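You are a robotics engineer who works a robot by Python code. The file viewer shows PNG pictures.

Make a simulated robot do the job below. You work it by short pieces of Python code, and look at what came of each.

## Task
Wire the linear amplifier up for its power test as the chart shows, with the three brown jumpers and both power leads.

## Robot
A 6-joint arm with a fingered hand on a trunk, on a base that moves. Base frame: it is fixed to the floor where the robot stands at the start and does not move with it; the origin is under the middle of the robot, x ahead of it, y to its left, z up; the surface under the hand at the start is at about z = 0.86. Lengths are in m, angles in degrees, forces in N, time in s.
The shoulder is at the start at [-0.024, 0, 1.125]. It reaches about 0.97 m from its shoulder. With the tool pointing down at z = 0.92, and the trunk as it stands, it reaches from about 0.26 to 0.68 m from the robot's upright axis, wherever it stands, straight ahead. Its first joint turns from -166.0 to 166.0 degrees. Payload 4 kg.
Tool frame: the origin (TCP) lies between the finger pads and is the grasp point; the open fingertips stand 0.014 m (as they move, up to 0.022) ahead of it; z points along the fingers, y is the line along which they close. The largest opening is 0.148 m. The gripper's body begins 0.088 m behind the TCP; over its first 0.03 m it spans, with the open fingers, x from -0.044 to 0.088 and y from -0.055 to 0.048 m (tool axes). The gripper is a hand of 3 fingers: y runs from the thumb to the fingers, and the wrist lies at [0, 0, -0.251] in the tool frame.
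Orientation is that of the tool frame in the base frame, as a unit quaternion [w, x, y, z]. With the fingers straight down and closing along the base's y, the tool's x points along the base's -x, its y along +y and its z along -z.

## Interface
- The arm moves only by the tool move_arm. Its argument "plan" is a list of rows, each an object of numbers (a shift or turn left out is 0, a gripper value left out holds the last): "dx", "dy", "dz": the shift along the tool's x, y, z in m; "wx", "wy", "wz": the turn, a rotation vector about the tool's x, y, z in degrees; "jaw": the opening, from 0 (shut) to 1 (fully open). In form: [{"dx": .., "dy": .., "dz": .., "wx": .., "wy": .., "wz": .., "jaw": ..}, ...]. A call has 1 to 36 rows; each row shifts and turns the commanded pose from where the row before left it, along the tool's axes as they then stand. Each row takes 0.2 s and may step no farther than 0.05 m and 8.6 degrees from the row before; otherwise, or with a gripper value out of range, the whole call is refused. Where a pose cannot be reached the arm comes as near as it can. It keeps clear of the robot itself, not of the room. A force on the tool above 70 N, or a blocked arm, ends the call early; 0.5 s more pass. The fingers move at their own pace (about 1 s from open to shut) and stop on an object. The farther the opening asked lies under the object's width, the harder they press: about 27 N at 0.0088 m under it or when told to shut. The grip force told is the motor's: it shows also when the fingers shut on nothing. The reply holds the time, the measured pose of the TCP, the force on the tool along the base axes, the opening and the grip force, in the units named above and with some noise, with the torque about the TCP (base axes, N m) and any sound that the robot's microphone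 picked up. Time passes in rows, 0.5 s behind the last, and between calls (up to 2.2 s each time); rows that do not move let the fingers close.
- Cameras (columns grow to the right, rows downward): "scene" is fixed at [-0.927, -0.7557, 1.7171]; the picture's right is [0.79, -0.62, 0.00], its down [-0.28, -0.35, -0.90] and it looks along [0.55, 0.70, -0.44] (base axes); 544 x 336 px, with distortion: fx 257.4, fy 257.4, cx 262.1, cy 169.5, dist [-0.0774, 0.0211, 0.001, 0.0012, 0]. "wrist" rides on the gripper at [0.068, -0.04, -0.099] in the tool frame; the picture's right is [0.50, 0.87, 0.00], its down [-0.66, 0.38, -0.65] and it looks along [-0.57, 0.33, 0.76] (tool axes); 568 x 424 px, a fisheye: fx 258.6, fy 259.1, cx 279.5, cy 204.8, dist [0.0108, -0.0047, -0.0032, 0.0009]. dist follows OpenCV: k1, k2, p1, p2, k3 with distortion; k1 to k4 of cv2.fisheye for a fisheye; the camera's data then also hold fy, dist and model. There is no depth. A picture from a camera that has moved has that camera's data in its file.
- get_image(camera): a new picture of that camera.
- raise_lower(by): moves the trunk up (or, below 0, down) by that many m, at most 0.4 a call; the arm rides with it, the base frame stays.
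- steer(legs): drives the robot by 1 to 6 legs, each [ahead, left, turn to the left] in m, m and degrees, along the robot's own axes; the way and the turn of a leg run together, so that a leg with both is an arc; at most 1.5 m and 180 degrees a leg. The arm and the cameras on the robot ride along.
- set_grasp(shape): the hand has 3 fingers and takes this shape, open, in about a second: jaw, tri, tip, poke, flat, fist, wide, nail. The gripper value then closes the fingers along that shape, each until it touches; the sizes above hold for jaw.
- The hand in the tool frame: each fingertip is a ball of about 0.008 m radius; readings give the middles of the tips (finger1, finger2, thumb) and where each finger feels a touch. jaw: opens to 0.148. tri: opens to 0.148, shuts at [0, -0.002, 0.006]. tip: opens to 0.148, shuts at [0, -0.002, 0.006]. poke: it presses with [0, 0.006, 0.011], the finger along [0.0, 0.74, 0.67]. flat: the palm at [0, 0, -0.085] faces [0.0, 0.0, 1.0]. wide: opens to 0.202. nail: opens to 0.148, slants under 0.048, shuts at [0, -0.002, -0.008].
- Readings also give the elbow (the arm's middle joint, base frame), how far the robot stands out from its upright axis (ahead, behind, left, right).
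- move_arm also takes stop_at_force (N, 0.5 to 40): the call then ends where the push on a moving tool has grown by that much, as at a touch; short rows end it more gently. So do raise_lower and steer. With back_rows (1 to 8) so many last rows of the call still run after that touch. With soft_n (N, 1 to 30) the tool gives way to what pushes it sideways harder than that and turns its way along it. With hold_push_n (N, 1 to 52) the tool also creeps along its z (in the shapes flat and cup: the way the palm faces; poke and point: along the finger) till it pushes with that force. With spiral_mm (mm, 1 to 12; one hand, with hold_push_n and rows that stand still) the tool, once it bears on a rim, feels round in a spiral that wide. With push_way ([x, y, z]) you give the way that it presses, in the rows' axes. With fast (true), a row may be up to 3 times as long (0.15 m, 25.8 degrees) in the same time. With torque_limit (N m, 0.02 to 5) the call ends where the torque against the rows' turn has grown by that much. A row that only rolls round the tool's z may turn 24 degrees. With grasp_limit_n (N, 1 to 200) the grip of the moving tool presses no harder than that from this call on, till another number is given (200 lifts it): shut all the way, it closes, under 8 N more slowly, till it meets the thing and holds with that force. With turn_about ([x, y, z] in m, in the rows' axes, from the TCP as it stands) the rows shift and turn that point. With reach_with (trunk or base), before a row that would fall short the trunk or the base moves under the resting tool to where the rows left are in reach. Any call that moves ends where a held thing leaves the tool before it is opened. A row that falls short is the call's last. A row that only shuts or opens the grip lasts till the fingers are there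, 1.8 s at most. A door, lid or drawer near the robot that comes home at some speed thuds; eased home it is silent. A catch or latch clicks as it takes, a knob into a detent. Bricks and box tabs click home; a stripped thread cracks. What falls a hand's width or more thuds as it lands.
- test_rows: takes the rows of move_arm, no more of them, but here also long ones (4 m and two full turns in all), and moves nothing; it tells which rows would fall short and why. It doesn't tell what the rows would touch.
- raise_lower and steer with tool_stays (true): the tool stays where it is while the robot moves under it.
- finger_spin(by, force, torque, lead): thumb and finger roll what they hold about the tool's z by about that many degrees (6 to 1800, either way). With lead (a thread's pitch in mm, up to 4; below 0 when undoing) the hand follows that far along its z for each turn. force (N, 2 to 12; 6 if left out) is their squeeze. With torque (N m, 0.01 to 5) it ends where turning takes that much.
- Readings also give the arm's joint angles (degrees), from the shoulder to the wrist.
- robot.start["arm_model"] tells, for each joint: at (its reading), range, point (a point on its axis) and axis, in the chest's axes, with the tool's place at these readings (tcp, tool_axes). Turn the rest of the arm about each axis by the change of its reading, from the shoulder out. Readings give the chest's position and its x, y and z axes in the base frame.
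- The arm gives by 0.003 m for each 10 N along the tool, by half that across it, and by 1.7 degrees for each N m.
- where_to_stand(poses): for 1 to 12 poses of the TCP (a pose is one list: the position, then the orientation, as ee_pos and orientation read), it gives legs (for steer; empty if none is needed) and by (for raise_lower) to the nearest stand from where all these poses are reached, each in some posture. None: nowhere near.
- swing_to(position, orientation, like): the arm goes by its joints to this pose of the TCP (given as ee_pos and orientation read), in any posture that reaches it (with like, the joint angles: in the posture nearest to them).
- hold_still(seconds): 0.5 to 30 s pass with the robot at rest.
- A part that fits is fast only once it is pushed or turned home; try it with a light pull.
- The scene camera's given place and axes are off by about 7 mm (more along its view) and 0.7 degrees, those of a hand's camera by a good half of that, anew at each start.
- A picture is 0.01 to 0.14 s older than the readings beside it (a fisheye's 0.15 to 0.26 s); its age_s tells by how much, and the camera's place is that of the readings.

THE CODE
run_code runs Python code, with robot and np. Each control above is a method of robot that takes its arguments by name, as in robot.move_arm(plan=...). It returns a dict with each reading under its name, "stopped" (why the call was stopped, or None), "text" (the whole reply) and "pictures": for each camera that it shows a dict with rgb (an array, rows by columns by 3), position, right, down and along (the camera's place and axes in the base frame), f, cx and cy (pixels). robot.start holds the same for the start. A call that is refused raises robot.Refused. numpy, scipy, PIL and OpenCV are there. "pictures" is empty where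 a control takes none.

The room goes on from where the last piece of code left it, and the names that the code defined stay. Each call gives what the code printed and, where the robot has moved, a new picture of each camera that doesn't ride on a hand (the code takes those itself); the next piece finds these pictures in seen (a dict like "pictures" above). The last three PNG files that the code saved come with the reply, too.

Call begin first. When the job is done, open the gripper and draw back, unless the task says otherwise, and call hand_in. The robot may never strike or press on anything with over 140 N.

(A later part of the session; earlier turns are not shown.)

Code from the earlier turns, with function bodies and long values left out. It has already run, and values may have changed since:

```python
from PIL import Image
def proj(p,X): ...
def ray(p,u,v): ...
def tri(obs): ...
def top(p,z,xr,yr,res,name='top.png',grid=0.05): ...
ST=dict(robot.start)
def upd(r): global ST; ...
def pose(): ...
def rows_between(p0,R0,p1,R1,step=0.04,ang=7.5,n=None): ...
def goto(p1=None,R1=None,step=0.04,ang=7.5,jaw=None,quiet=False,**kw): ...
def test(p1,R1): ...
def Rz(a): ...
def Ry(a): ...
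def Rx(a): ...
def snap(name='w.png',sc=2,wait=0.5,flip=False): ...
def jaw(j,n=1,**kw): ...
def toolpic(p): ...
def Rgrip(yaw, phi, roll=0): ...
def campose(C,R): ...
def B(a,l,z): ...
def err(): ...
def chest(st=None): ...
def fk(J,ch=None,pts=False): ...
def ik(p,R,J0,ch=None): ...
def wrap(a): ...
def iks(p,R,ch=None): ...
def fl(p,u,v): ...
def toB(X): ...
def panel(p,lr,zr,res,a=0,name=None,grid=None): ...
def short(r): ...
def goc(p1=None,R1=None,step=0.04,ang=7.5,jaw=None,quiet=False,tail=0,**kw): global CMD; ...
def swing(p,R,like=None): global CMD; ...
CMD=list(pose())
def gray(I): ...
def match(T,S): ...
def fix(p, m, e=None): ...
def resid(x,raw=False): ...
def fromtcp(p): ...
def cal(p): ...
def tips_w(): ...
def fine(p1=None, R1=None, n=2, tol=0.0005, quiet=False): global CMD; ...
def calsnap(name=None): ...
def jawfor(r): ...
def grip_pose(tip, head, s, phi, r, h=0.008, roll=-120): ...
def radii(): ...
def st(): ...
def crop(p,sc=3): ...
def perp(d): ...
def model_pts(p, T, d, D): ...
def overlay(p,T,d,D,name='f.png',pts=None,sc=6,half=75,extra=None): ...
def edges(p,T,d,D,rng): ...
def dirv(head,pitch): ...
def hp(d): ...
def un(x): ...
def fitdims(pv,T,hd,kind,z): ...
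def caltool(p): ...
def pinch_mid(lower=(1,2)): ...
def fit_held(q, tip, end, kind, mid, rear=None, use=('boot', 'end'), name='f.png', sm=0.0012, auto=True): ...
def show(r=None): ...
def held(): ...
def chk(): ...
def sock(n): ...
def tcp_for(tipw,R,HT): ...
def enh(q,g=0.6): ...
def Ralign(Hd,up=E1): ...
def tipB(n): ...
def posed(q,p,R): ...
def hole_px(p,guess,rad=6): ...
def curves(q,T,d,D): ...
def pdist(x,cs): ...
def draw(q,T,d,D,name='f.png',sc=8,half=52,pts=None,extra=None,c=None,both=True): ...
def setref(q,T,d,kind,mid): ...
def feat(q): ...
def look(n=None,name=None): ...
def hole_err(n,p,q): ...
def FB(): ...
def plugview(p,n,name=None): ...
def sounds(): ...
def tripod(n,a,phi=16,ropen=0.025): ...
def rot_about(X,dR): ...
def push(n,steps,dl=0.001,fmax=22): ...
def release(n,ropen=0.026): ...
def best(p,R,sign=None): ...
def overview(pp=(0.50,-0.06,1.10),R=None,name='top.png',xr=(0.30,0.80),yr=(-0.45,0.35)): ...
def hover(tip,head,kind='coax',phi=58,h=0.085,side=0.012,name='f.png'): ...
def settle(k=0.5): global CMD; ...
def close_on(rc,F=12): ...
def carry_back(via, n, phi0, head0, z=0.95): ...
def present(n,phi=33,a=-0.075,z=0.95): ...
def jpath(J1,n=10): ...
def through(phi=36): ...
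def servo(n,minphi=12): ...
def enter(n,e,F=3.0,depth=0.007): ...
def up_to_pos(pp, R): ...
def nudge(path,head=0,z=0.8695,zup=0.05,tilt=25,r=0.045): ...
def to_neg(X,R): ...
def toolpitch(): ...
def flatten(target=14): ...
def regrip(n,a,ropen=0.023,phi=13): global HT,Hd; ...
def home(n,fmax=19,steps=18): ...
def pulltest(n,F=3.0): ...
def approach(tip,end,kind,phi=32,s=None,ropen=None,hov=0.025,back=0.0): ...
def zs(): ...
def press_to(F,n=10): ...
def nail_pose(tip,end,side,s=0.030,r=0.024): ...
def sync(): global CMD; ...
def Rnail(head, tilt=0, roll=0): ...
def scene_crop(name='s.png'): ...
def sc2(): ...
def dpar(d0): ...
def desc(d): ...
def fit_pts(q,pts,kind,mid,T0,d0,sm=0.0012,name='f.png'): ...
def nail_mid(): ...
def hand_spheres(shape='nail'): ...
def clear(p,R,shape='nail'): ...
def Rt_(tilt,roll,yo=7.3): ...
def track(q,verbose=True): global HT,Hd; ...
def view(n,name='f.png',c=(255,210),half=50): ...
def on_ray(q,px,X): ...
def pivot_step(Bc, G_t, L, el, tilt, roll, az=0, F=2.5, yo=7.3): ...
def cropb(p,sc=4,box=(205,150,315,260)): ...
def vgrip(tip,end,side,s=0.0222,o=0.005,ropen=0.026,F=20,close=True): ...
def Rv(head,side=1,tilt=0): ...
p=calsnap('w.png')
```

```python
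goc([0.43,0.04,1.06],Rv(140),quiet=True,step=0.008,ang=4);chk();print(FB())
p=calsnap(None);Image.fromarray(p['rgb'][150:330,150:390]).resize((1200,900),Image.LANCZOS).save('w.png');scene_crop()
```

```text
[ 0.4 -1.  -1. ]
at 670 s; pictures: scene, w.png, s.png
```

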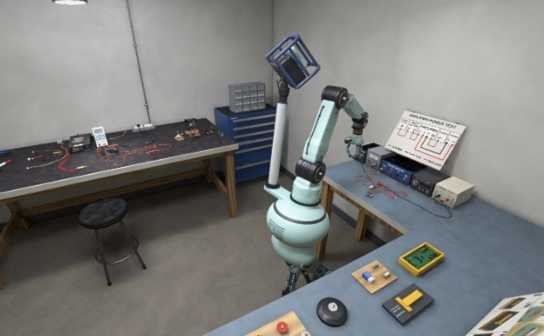

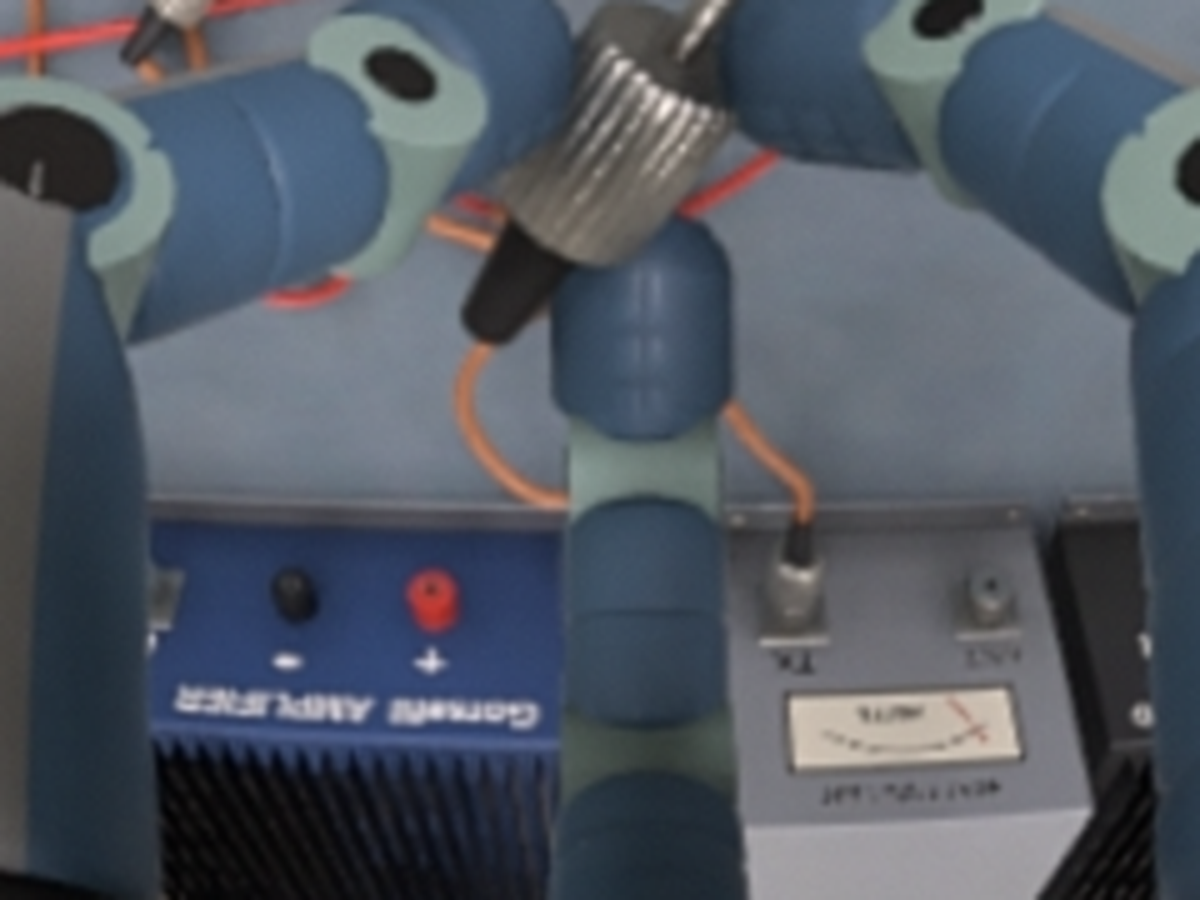

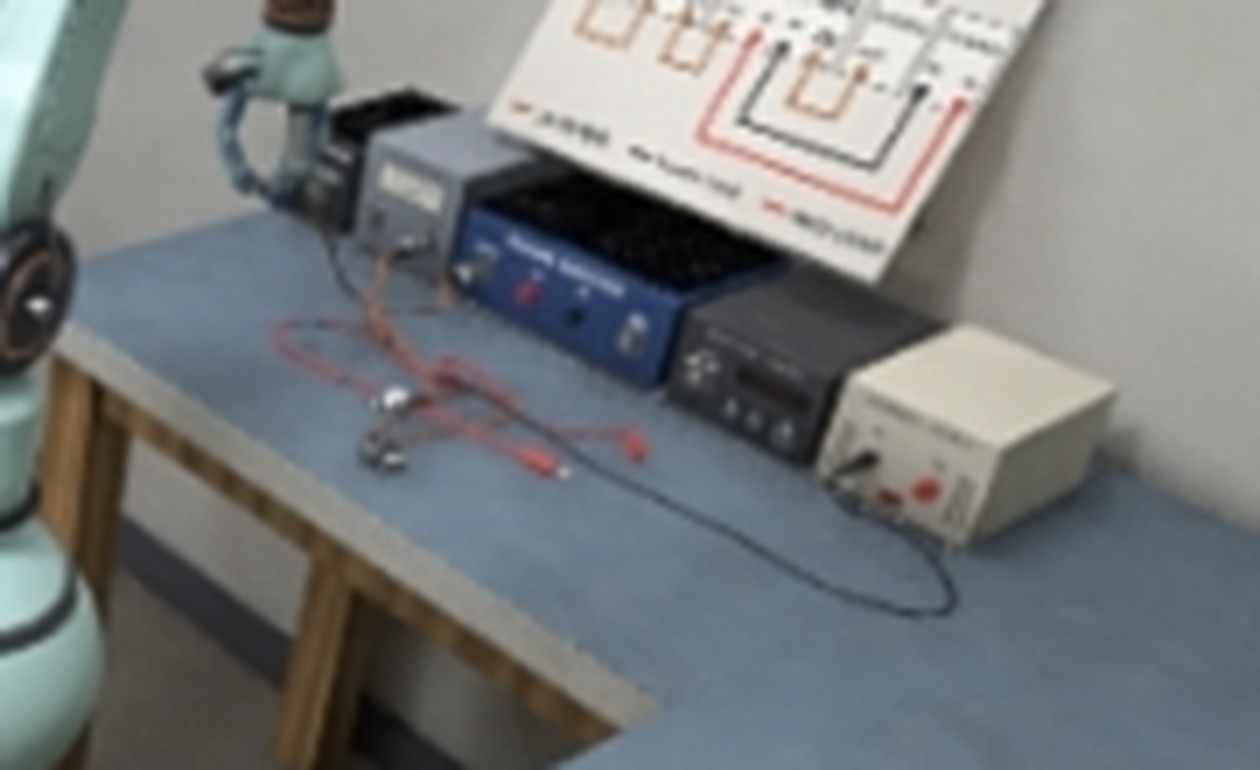

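```python
goc([0.43,0.03,1.07],Rv(160,1,18),quiet=True,step=0.008,ang=4);chk();print(FB(),ST['joint angles'])
def zoomw(box=(130,130,390,330),sc=5,name='w.png'):
    p=calsnap(None);Image.fromarray(p['rgb']).crop(box).resize(((box[2]-box[0])*sc,(box[3]-box[1])*sc),Image.LANCZOS).save(name);return p
p=zoomw()
```

```text
[-0.1 -0.2 -0.6] [-0.3, 19.2, 0.0, 92.1, 6.4, 77.8, -72.0]
at 672 s; pictures: scene, w.png
```

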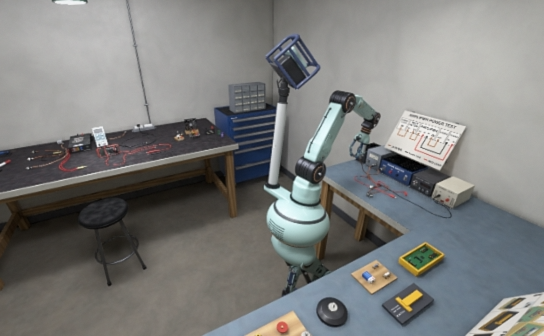

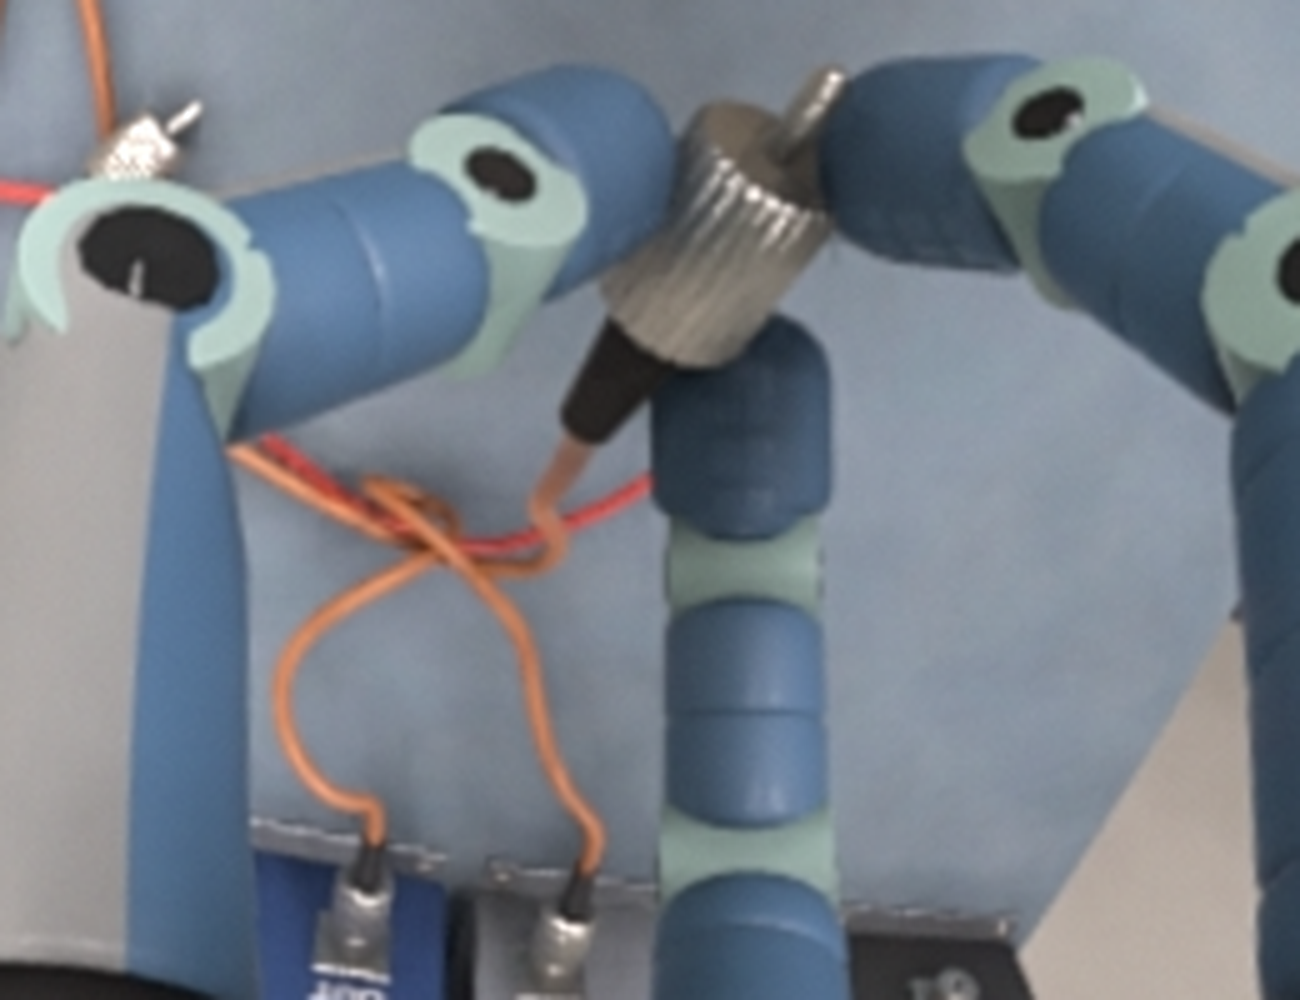

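```python
goc([0.42,-0.05,1.075],Rv(165,1,18),quiet=True,step=0.006,ang=4);chk();print(FB(),ST['joint angles'])
p=zoomw(name='f.png')
goc([0.41,-0.08,1.10],Rv(165,1,22),quiet=True,step=0.006,ang=4);chk();print(FB(),ST['joint angles'])
p=zoomw();scene_crop();
```

```text
[ 1.2 -0.3  0.1] [8.0, 18.5, 0.0, 92.3, 3.1, 79.3, -83.9]
[ 0.8  0.7 -0.4] [11.8, 19.3, 0.0, 88.0, 2.6, 86.7, -87.4]
at 678 s; pictures: scene, f.png, w.png, s.png
```

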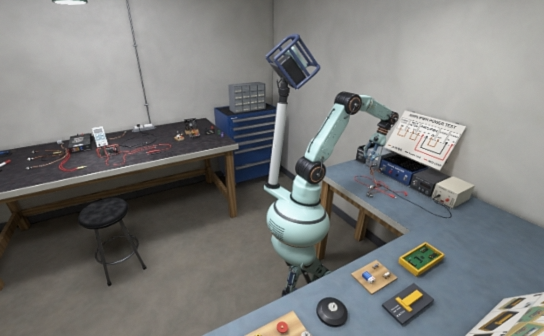

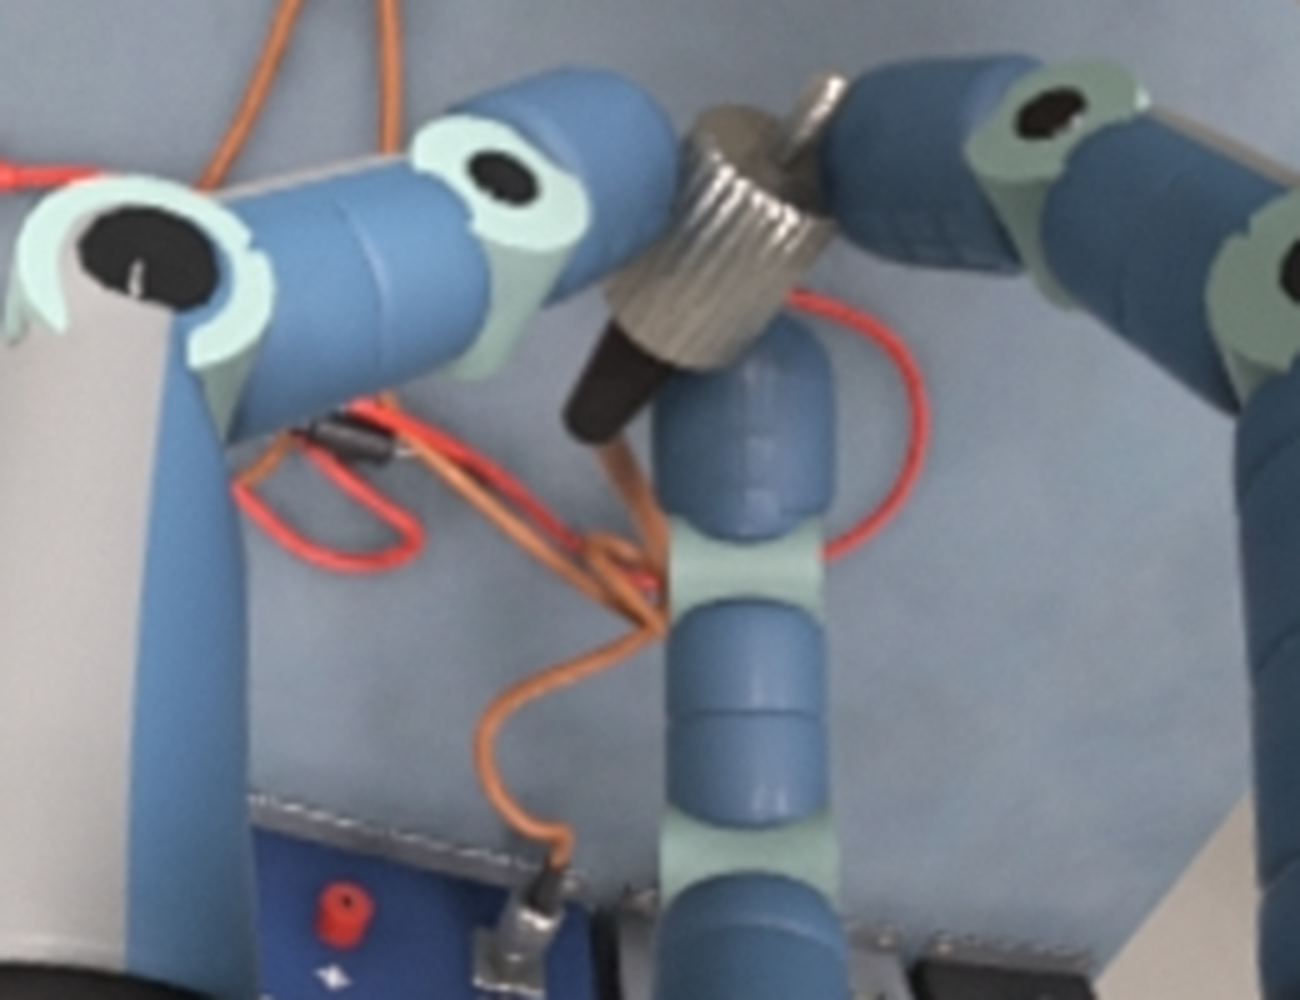

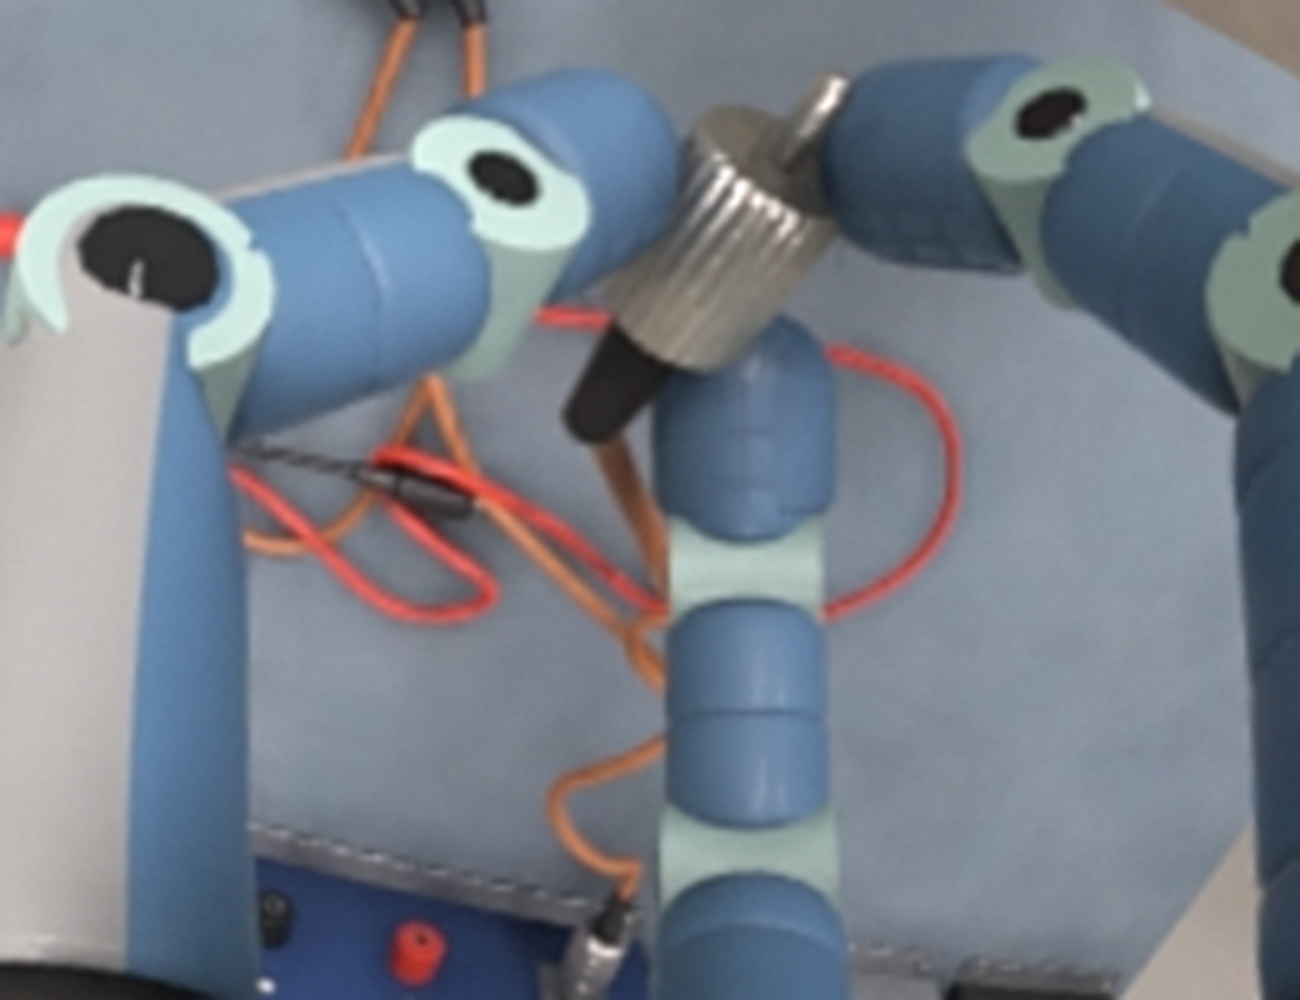

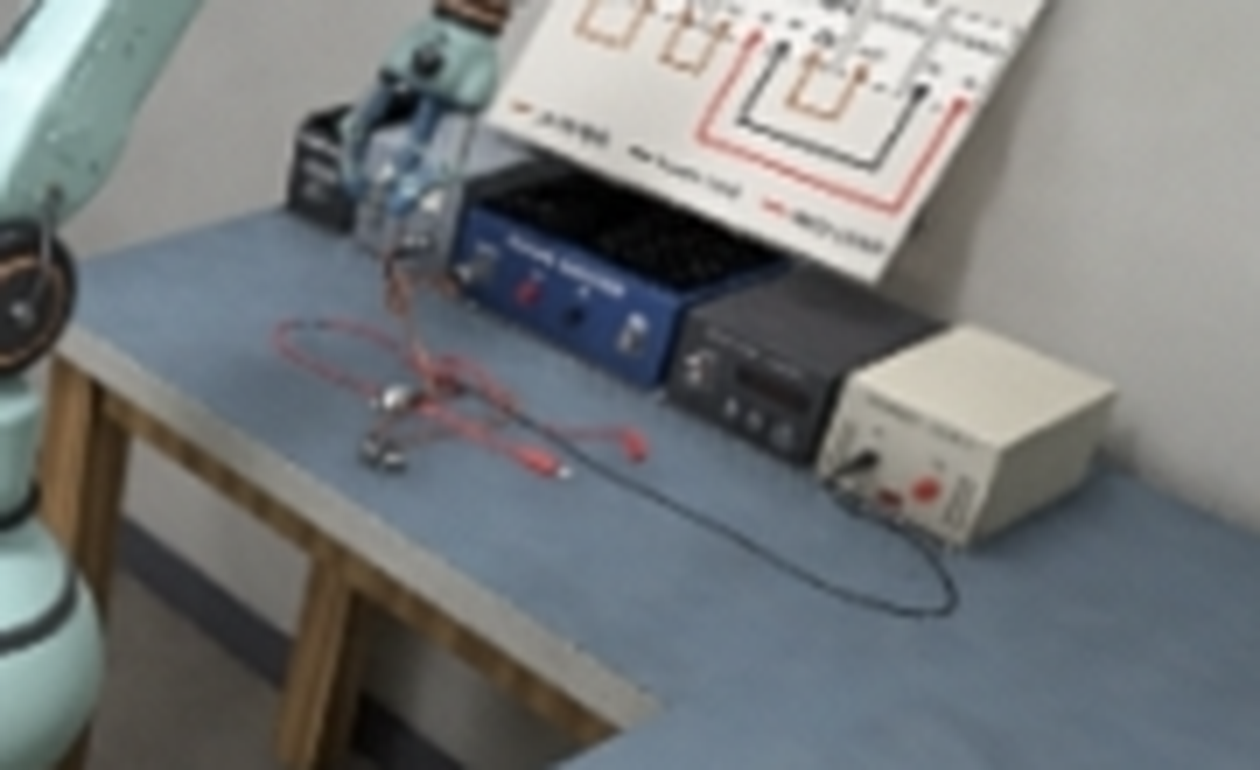

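```python
goc([0.385,-0.08,1.12],Rv(175,1,22),quiet=True,step=0.006,ang=4);chk();print(FB(),ST['joint angles'])
p=zoomw(name='f.png')
goc([0.37,-0.08,1.15],Rv(180,1,22),quiet=True,step=0.006,ang=4);chk();print(FB(),ST['joint angles'])
p=zoomw();scene_crop();
```

```text
[ 0.2  0.1 -0.2] [10.9, 14.5, 0.0, 92.0, -0.6, 87.6, -95.9]
[-0.3  0.6  0. ] [10.1, 11.0, 0.0, 92.3, -2.6, 90.6, -99.6]
at 683 s; pictures: scene, f.png, w.png, s.png
```

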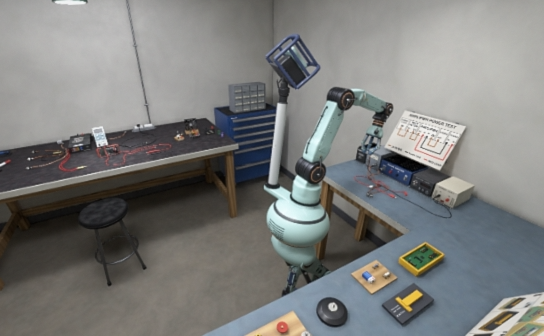

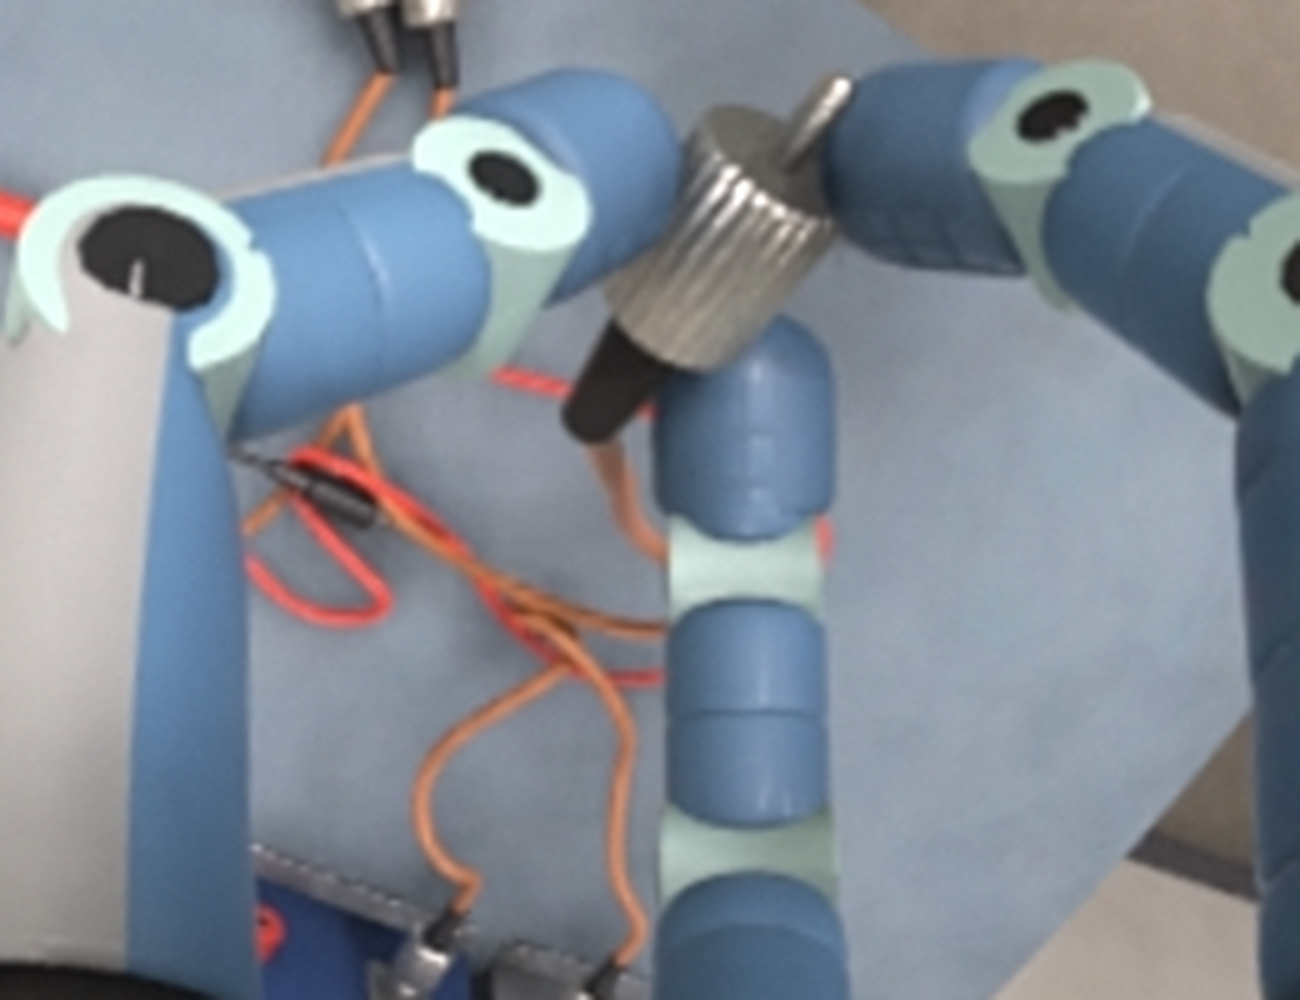

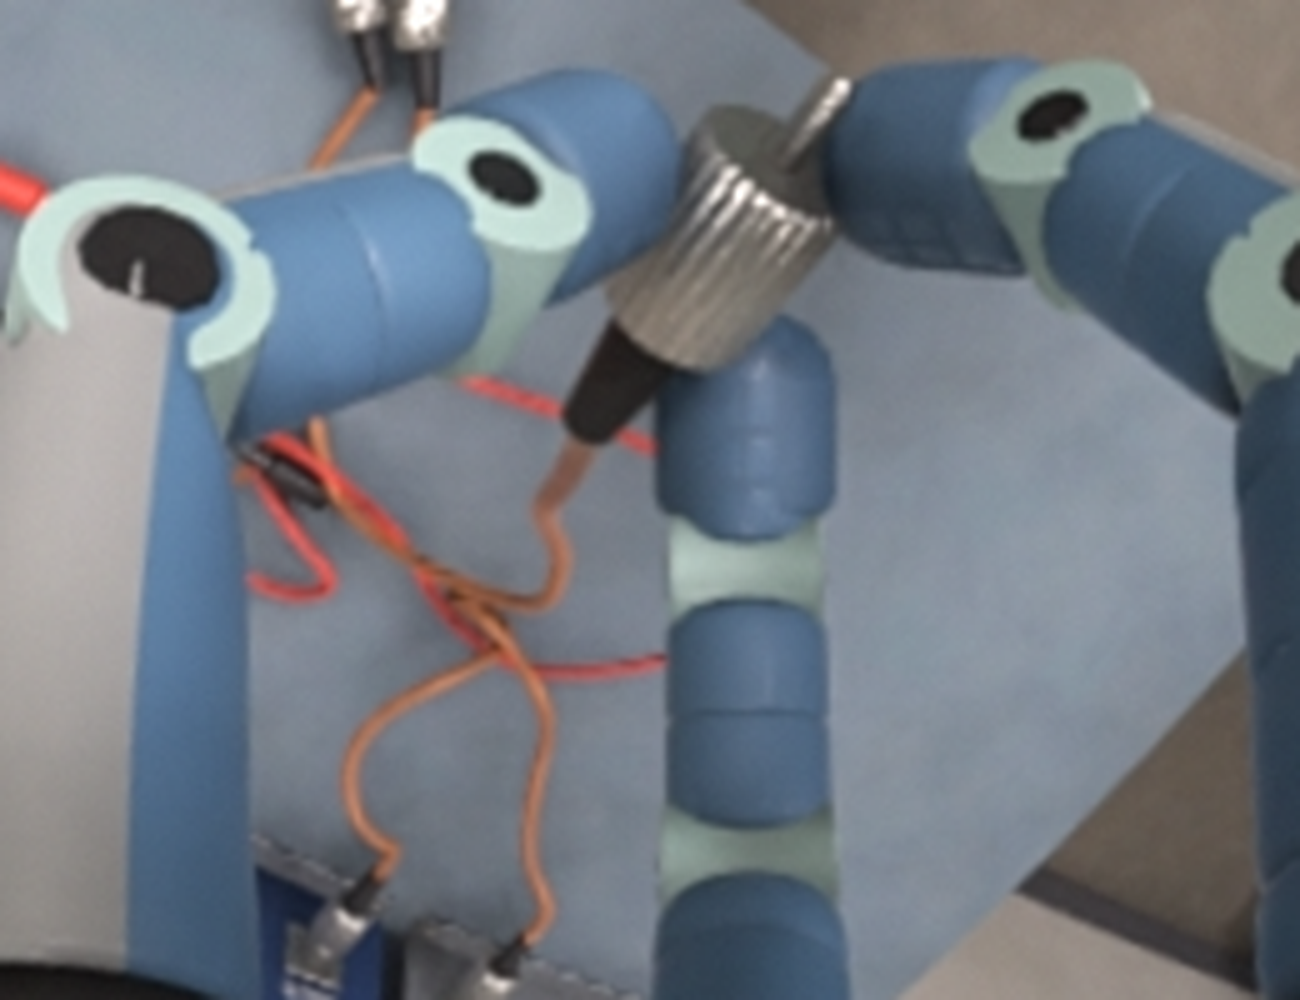

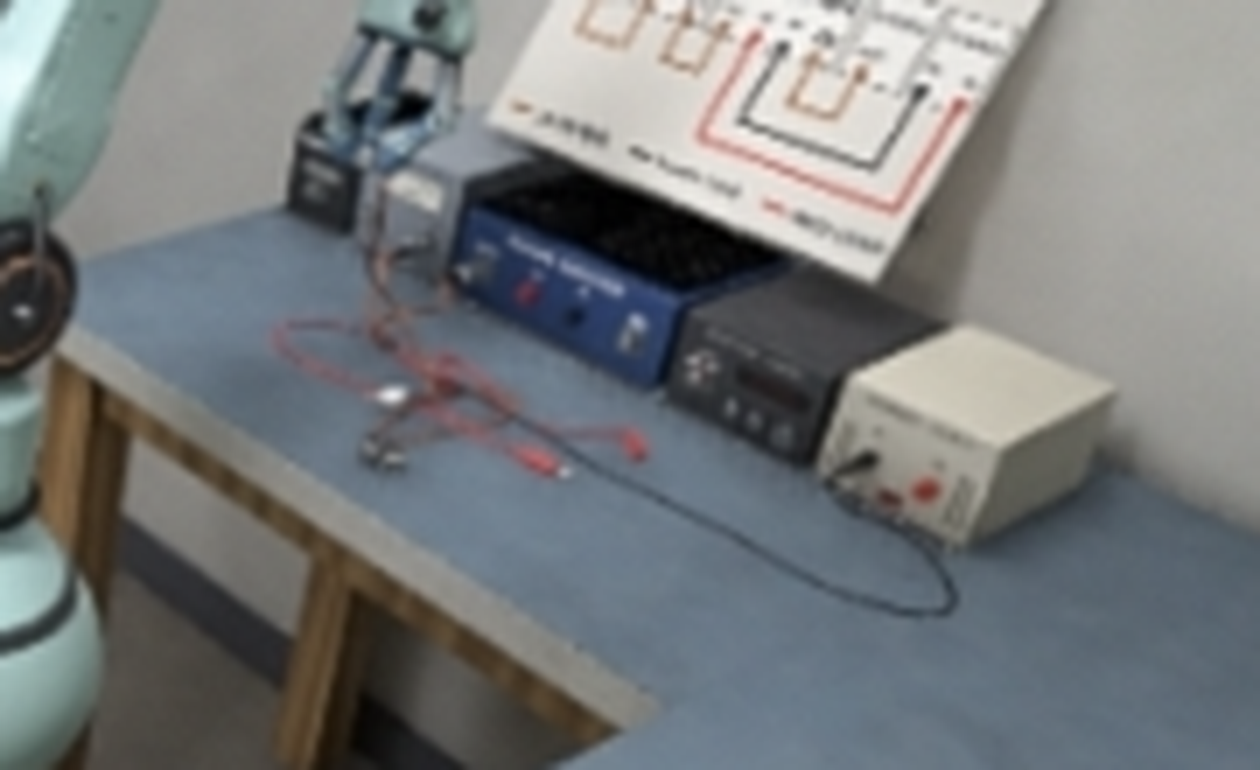

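```python
def Rl(head,lean,tilt=0): return Ry(-lean)@Rv(head,1,tilt)
for P,R in [([0.48,-0.07,1.2],Rl(130,0,10)),([0.54,-0.06,1.25],Rl(90,10,10)),([0.56,-0.06,1.30],Rl(60,15,15)),([0.58,-0.06,1.36],Rl(45,15,22)),([0.62,-0.04,1.40],Rl(30,20,25))]:
    print(P,iks(P,R)[:1])
goc([0.48,-0.07,1.2],Rl(130,0,10),quiet=True,step=0.01,ang=5);chk()
goc([0.54,-0.06,1.24],Rl(90,10,10),quiet=True,step=0.01,ang=5);chk();print(FB(),ST['joint angles'])
p=zoomw((140,100,420,320),4);scene_crop();
```

```text
[0.48, -0.07, 1.2] [(array([ 12.,  18.,   0.,  71.,   8.,  91., -52.]), 24.0)]
[0.54, -0.06, 1.25] [(array([ 12.,  16.,   0.,  66.,  14.,  83., -14.]), 32.0)]
[0.56, -0.06, 1.3] [(array([15., 12.,  0., 67., 21., 75., 12.]), 40.0)]
[0.58, -0.06, 1.36] [(array([17., 13.,  0., 59., 26., 76., 26.]), 39.0)]
[0.62, -0.04, 1.4] [(array([13., 12.,  0., 57., 24., 65., 43.]), 50.0)]
[ 0.3  0.1 -1.1] [12.4, 15.7, 0.0, 68.1, 13.7, 81.2, -14.2]
at 689 s; pictures: scene, w.png, s.png
```

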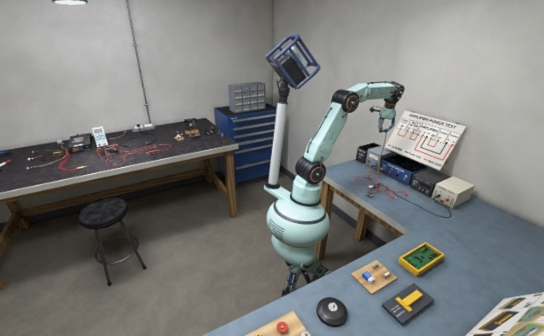

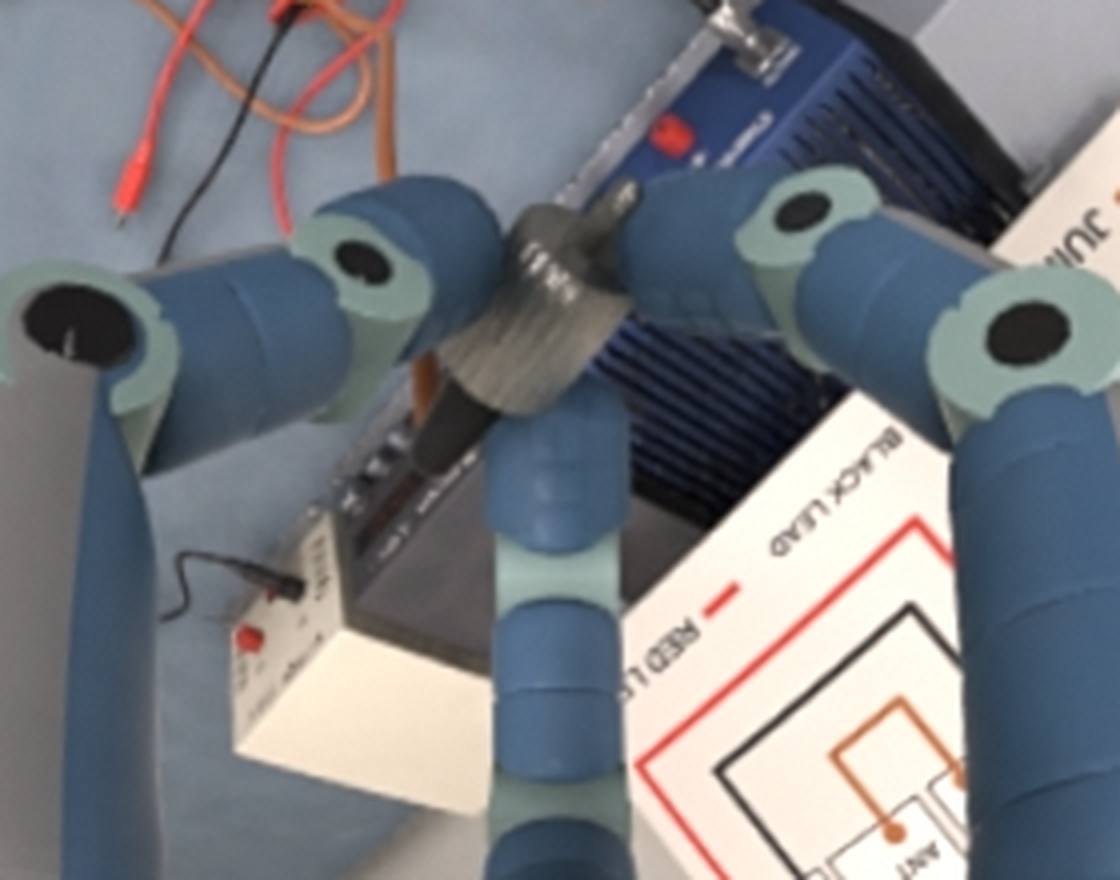

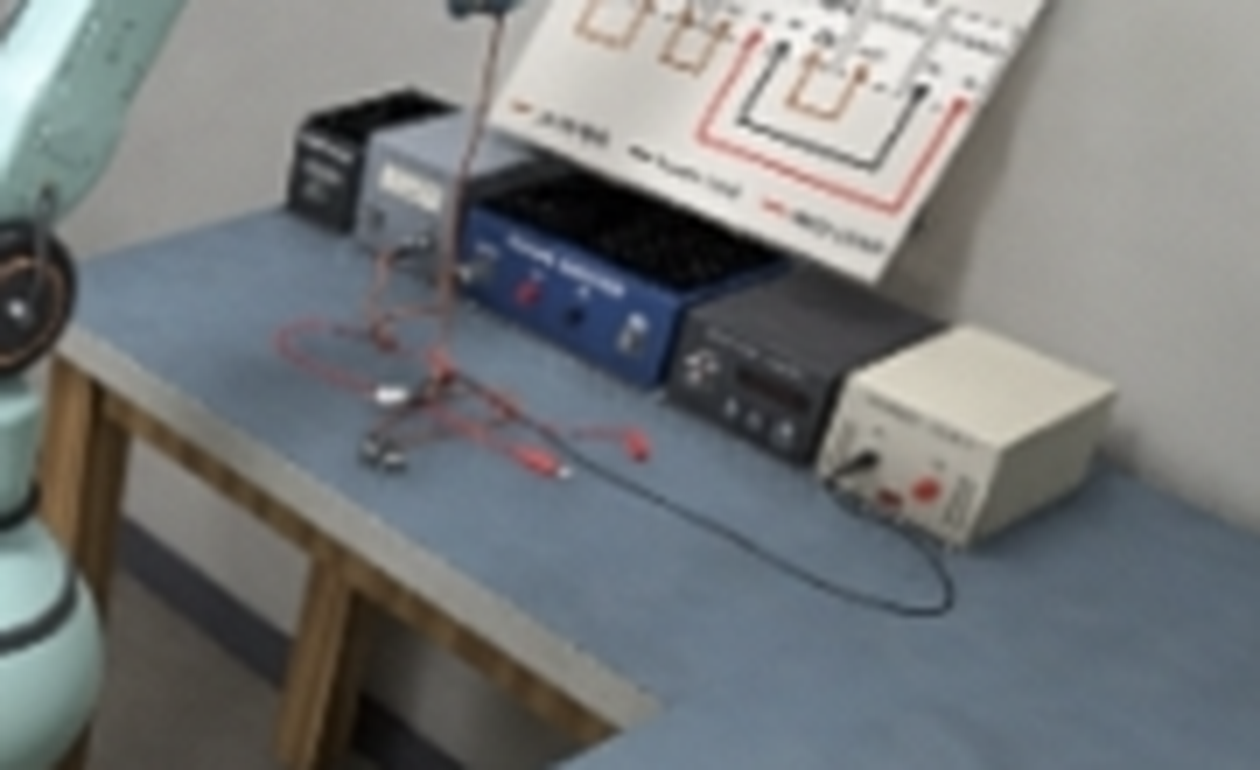

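```python
def both(name='f.png',box=(150,20,350,180),sc=4):
    p=calsnap(None);a=np.array(Image.fromarray(p['rgb']).crop(box).resize(((box[2]-box[0])*sc,(box[3]-box[1])*sc),Image.LANCZOS))
    s=robot.get_image(camera='scene')['pictures']['scene']
    b=np.array(Image.fromarray(s['rgb'][140:220,330:430]).resize((800,640),Image.LANCZOS))
    Image.fromarray(np.hstack([a,b])).save(name);return p
goc([0.555,-0.06,1.29],Rl(75,12,12),quiet=True,step=0.008,ang=4);chk();print(FB());both('f0.png')
goc([0.57,-0.06,1.335],Rl(60,15,18),quiet=True,step=0.008,ang=4);chk();print(FB());both('f1.png');
```

```text
[ 0.2  0.7 -0.6]
[-0.1  0.5 -0.3]
at 694 s; pictures: scene, f0.png, f1.png
```

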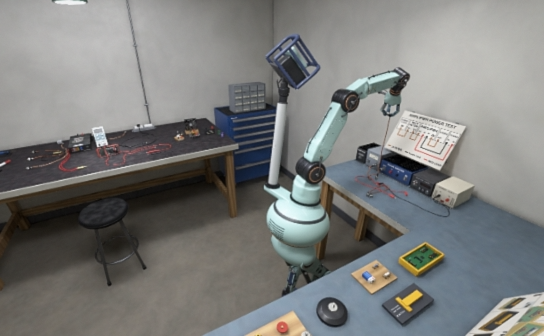

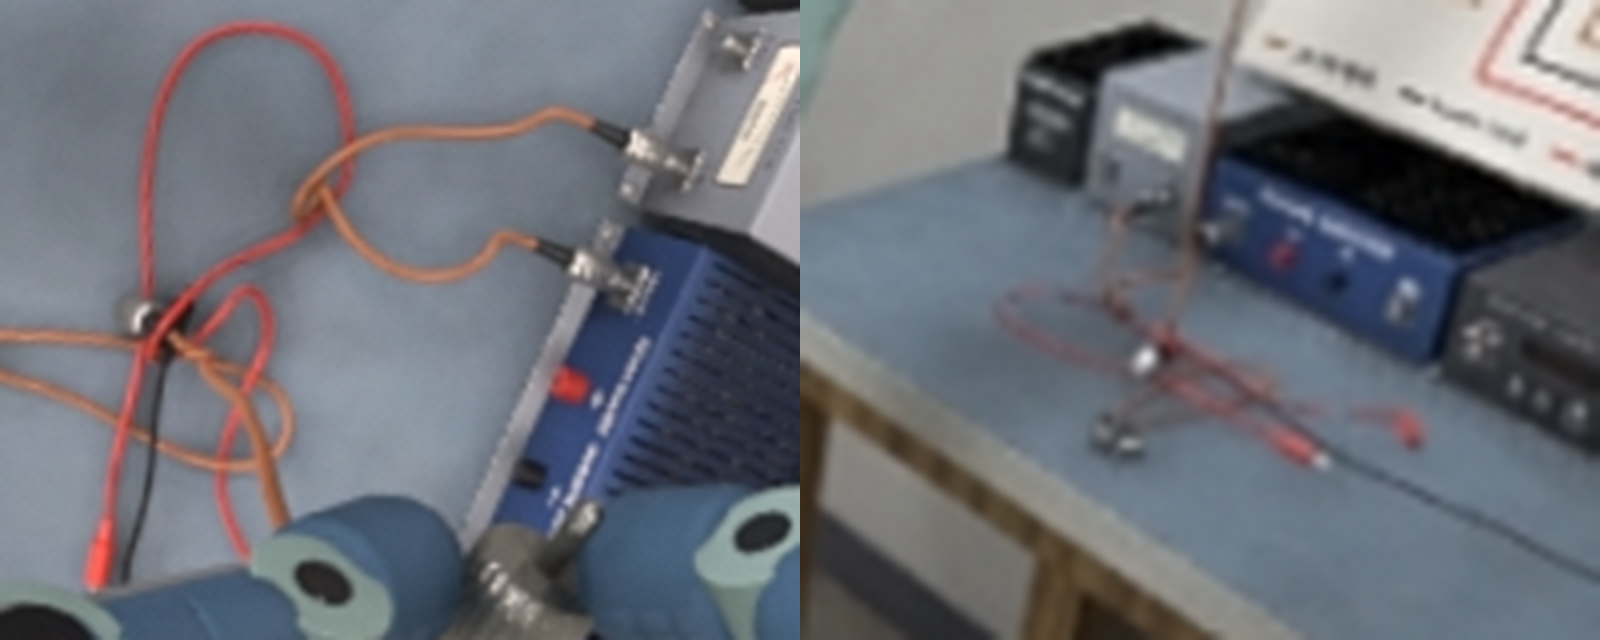

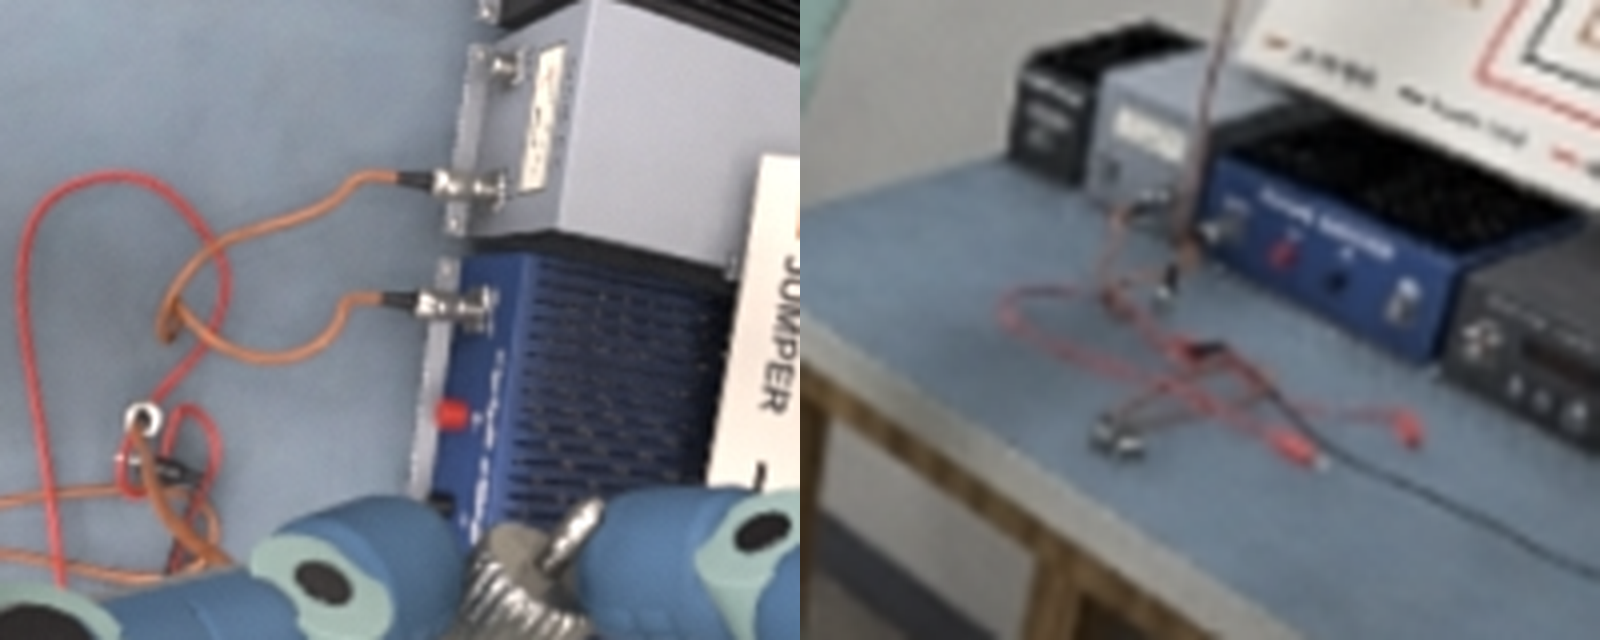

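```python
BE=np.array([-0.031,-0.003,0.005])  # boot end in tool frame
def goboot(X,R,**kw): goc(np.array(X)-R@BE,R,quiet=True,**kw);chk()
print(CMD[0]+CMD[1]@BE)
s=robot.get_image(camera='scene')['pictures']['scene']
b=CMD[0]+CMD[1]@BE
for z in (0.86,0.88,0.90,0.92,0.94): print(z,proj(s,np.array([b[0],b[1],z])).round(1))
goboot([0.53,0.03,1.345],Rl(70,18,12),step=0.008,ang=4)
goboot([0.62,0.135,1.345],Rl(80,25,8),step=0.008,ang=4);upd(robot.hold_still(seconds=1.5));print(ST['joint angles'])
both('f.png',box=(150,0,350,160));
s=robot.get_image(camera='scene')['pictures']['scene'];b=CMD[0]+CMD[1]@BE
for z in (0.86,0.88,0.90,0.92,0.94): print(z,((proj(s,np.array([b[0],b[1],z]))-[330,140])*8+[800,0]).round(0))
```

```text
[ 0.5577 -0.0827  1.3169]
0.86 [375.6 188.3]
0.88 [376.2 185.7]
0.9 [376.8 183. ]
0.92 [377.4 180.3]
0.94 [378.  177.6]
[-15.5, 27.0, 0.0, 33.3, -0.9, 84.6, 23.2]
0.86 [983. 270.]
0.88 [987. 250.]
0.9 [990. 231.]
0.92 [994. 211.]
0.94 [997. 191.]
at 706 s; pictures: scene, f.png
```

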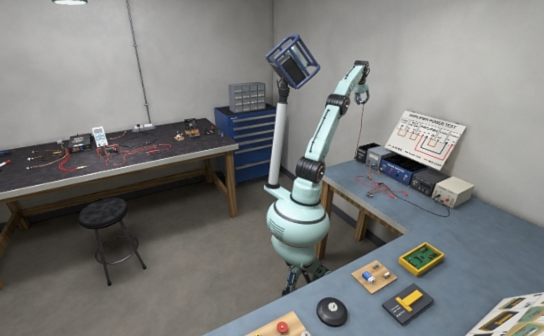

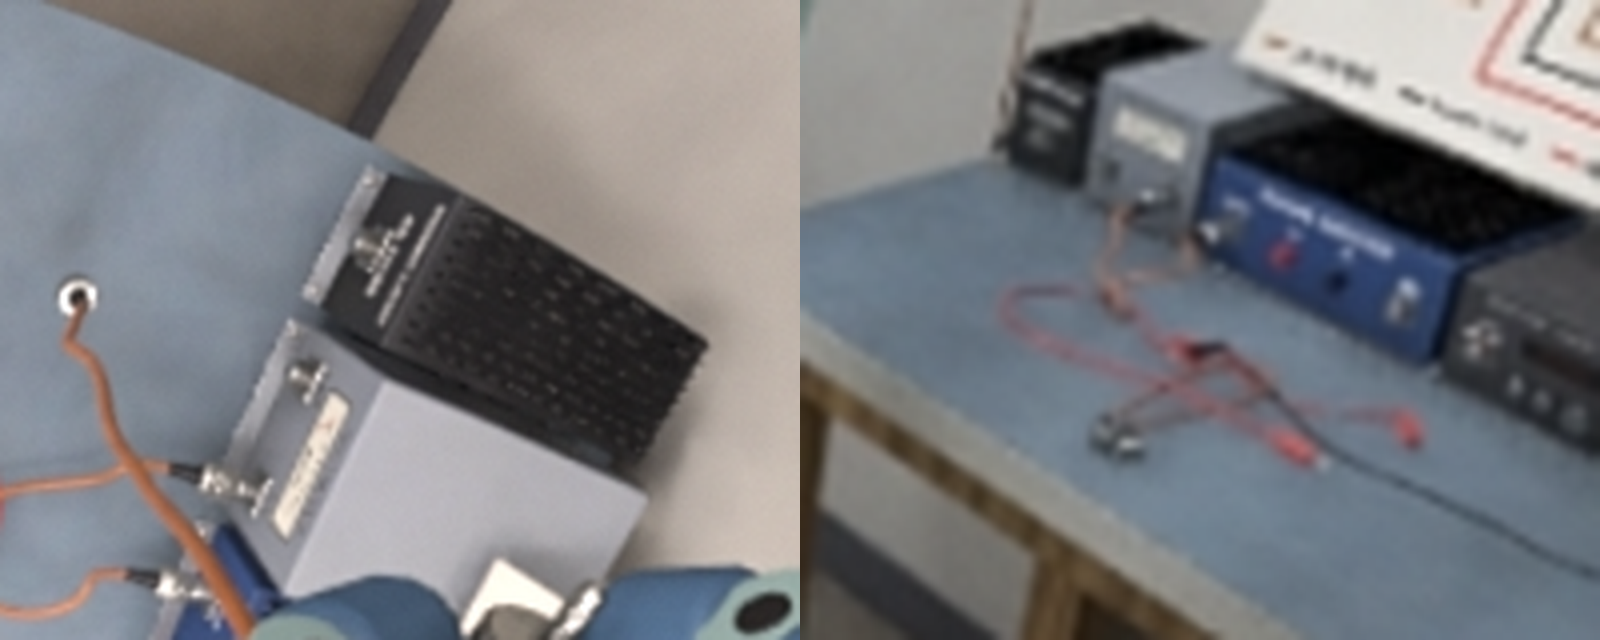

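```python
goboot([0.665,0.13,1.29],Rl(85,28,5),step=0.006,ang=4);upd(robot.hold_still(seconds=2));print(ST['joint angles'])
goboot([0.645,0.13,1.255],Rl(88,22,5),step=0.004,ang=4);both('f0.png',box=(150,0,350,160))
goboot([0.585,0.13,1.205],Rl(90,10,5),step=0.005,ang=4);both('f1.png',box=(150,0,350,160))
p=calsnap('w.png')
```

```text
[-15.0, 30.1, 0.0, 38.3, -3.7, 75.0, 18.2]
at 719 s; pictures: scene, f0.png, f1.png, w.png
```

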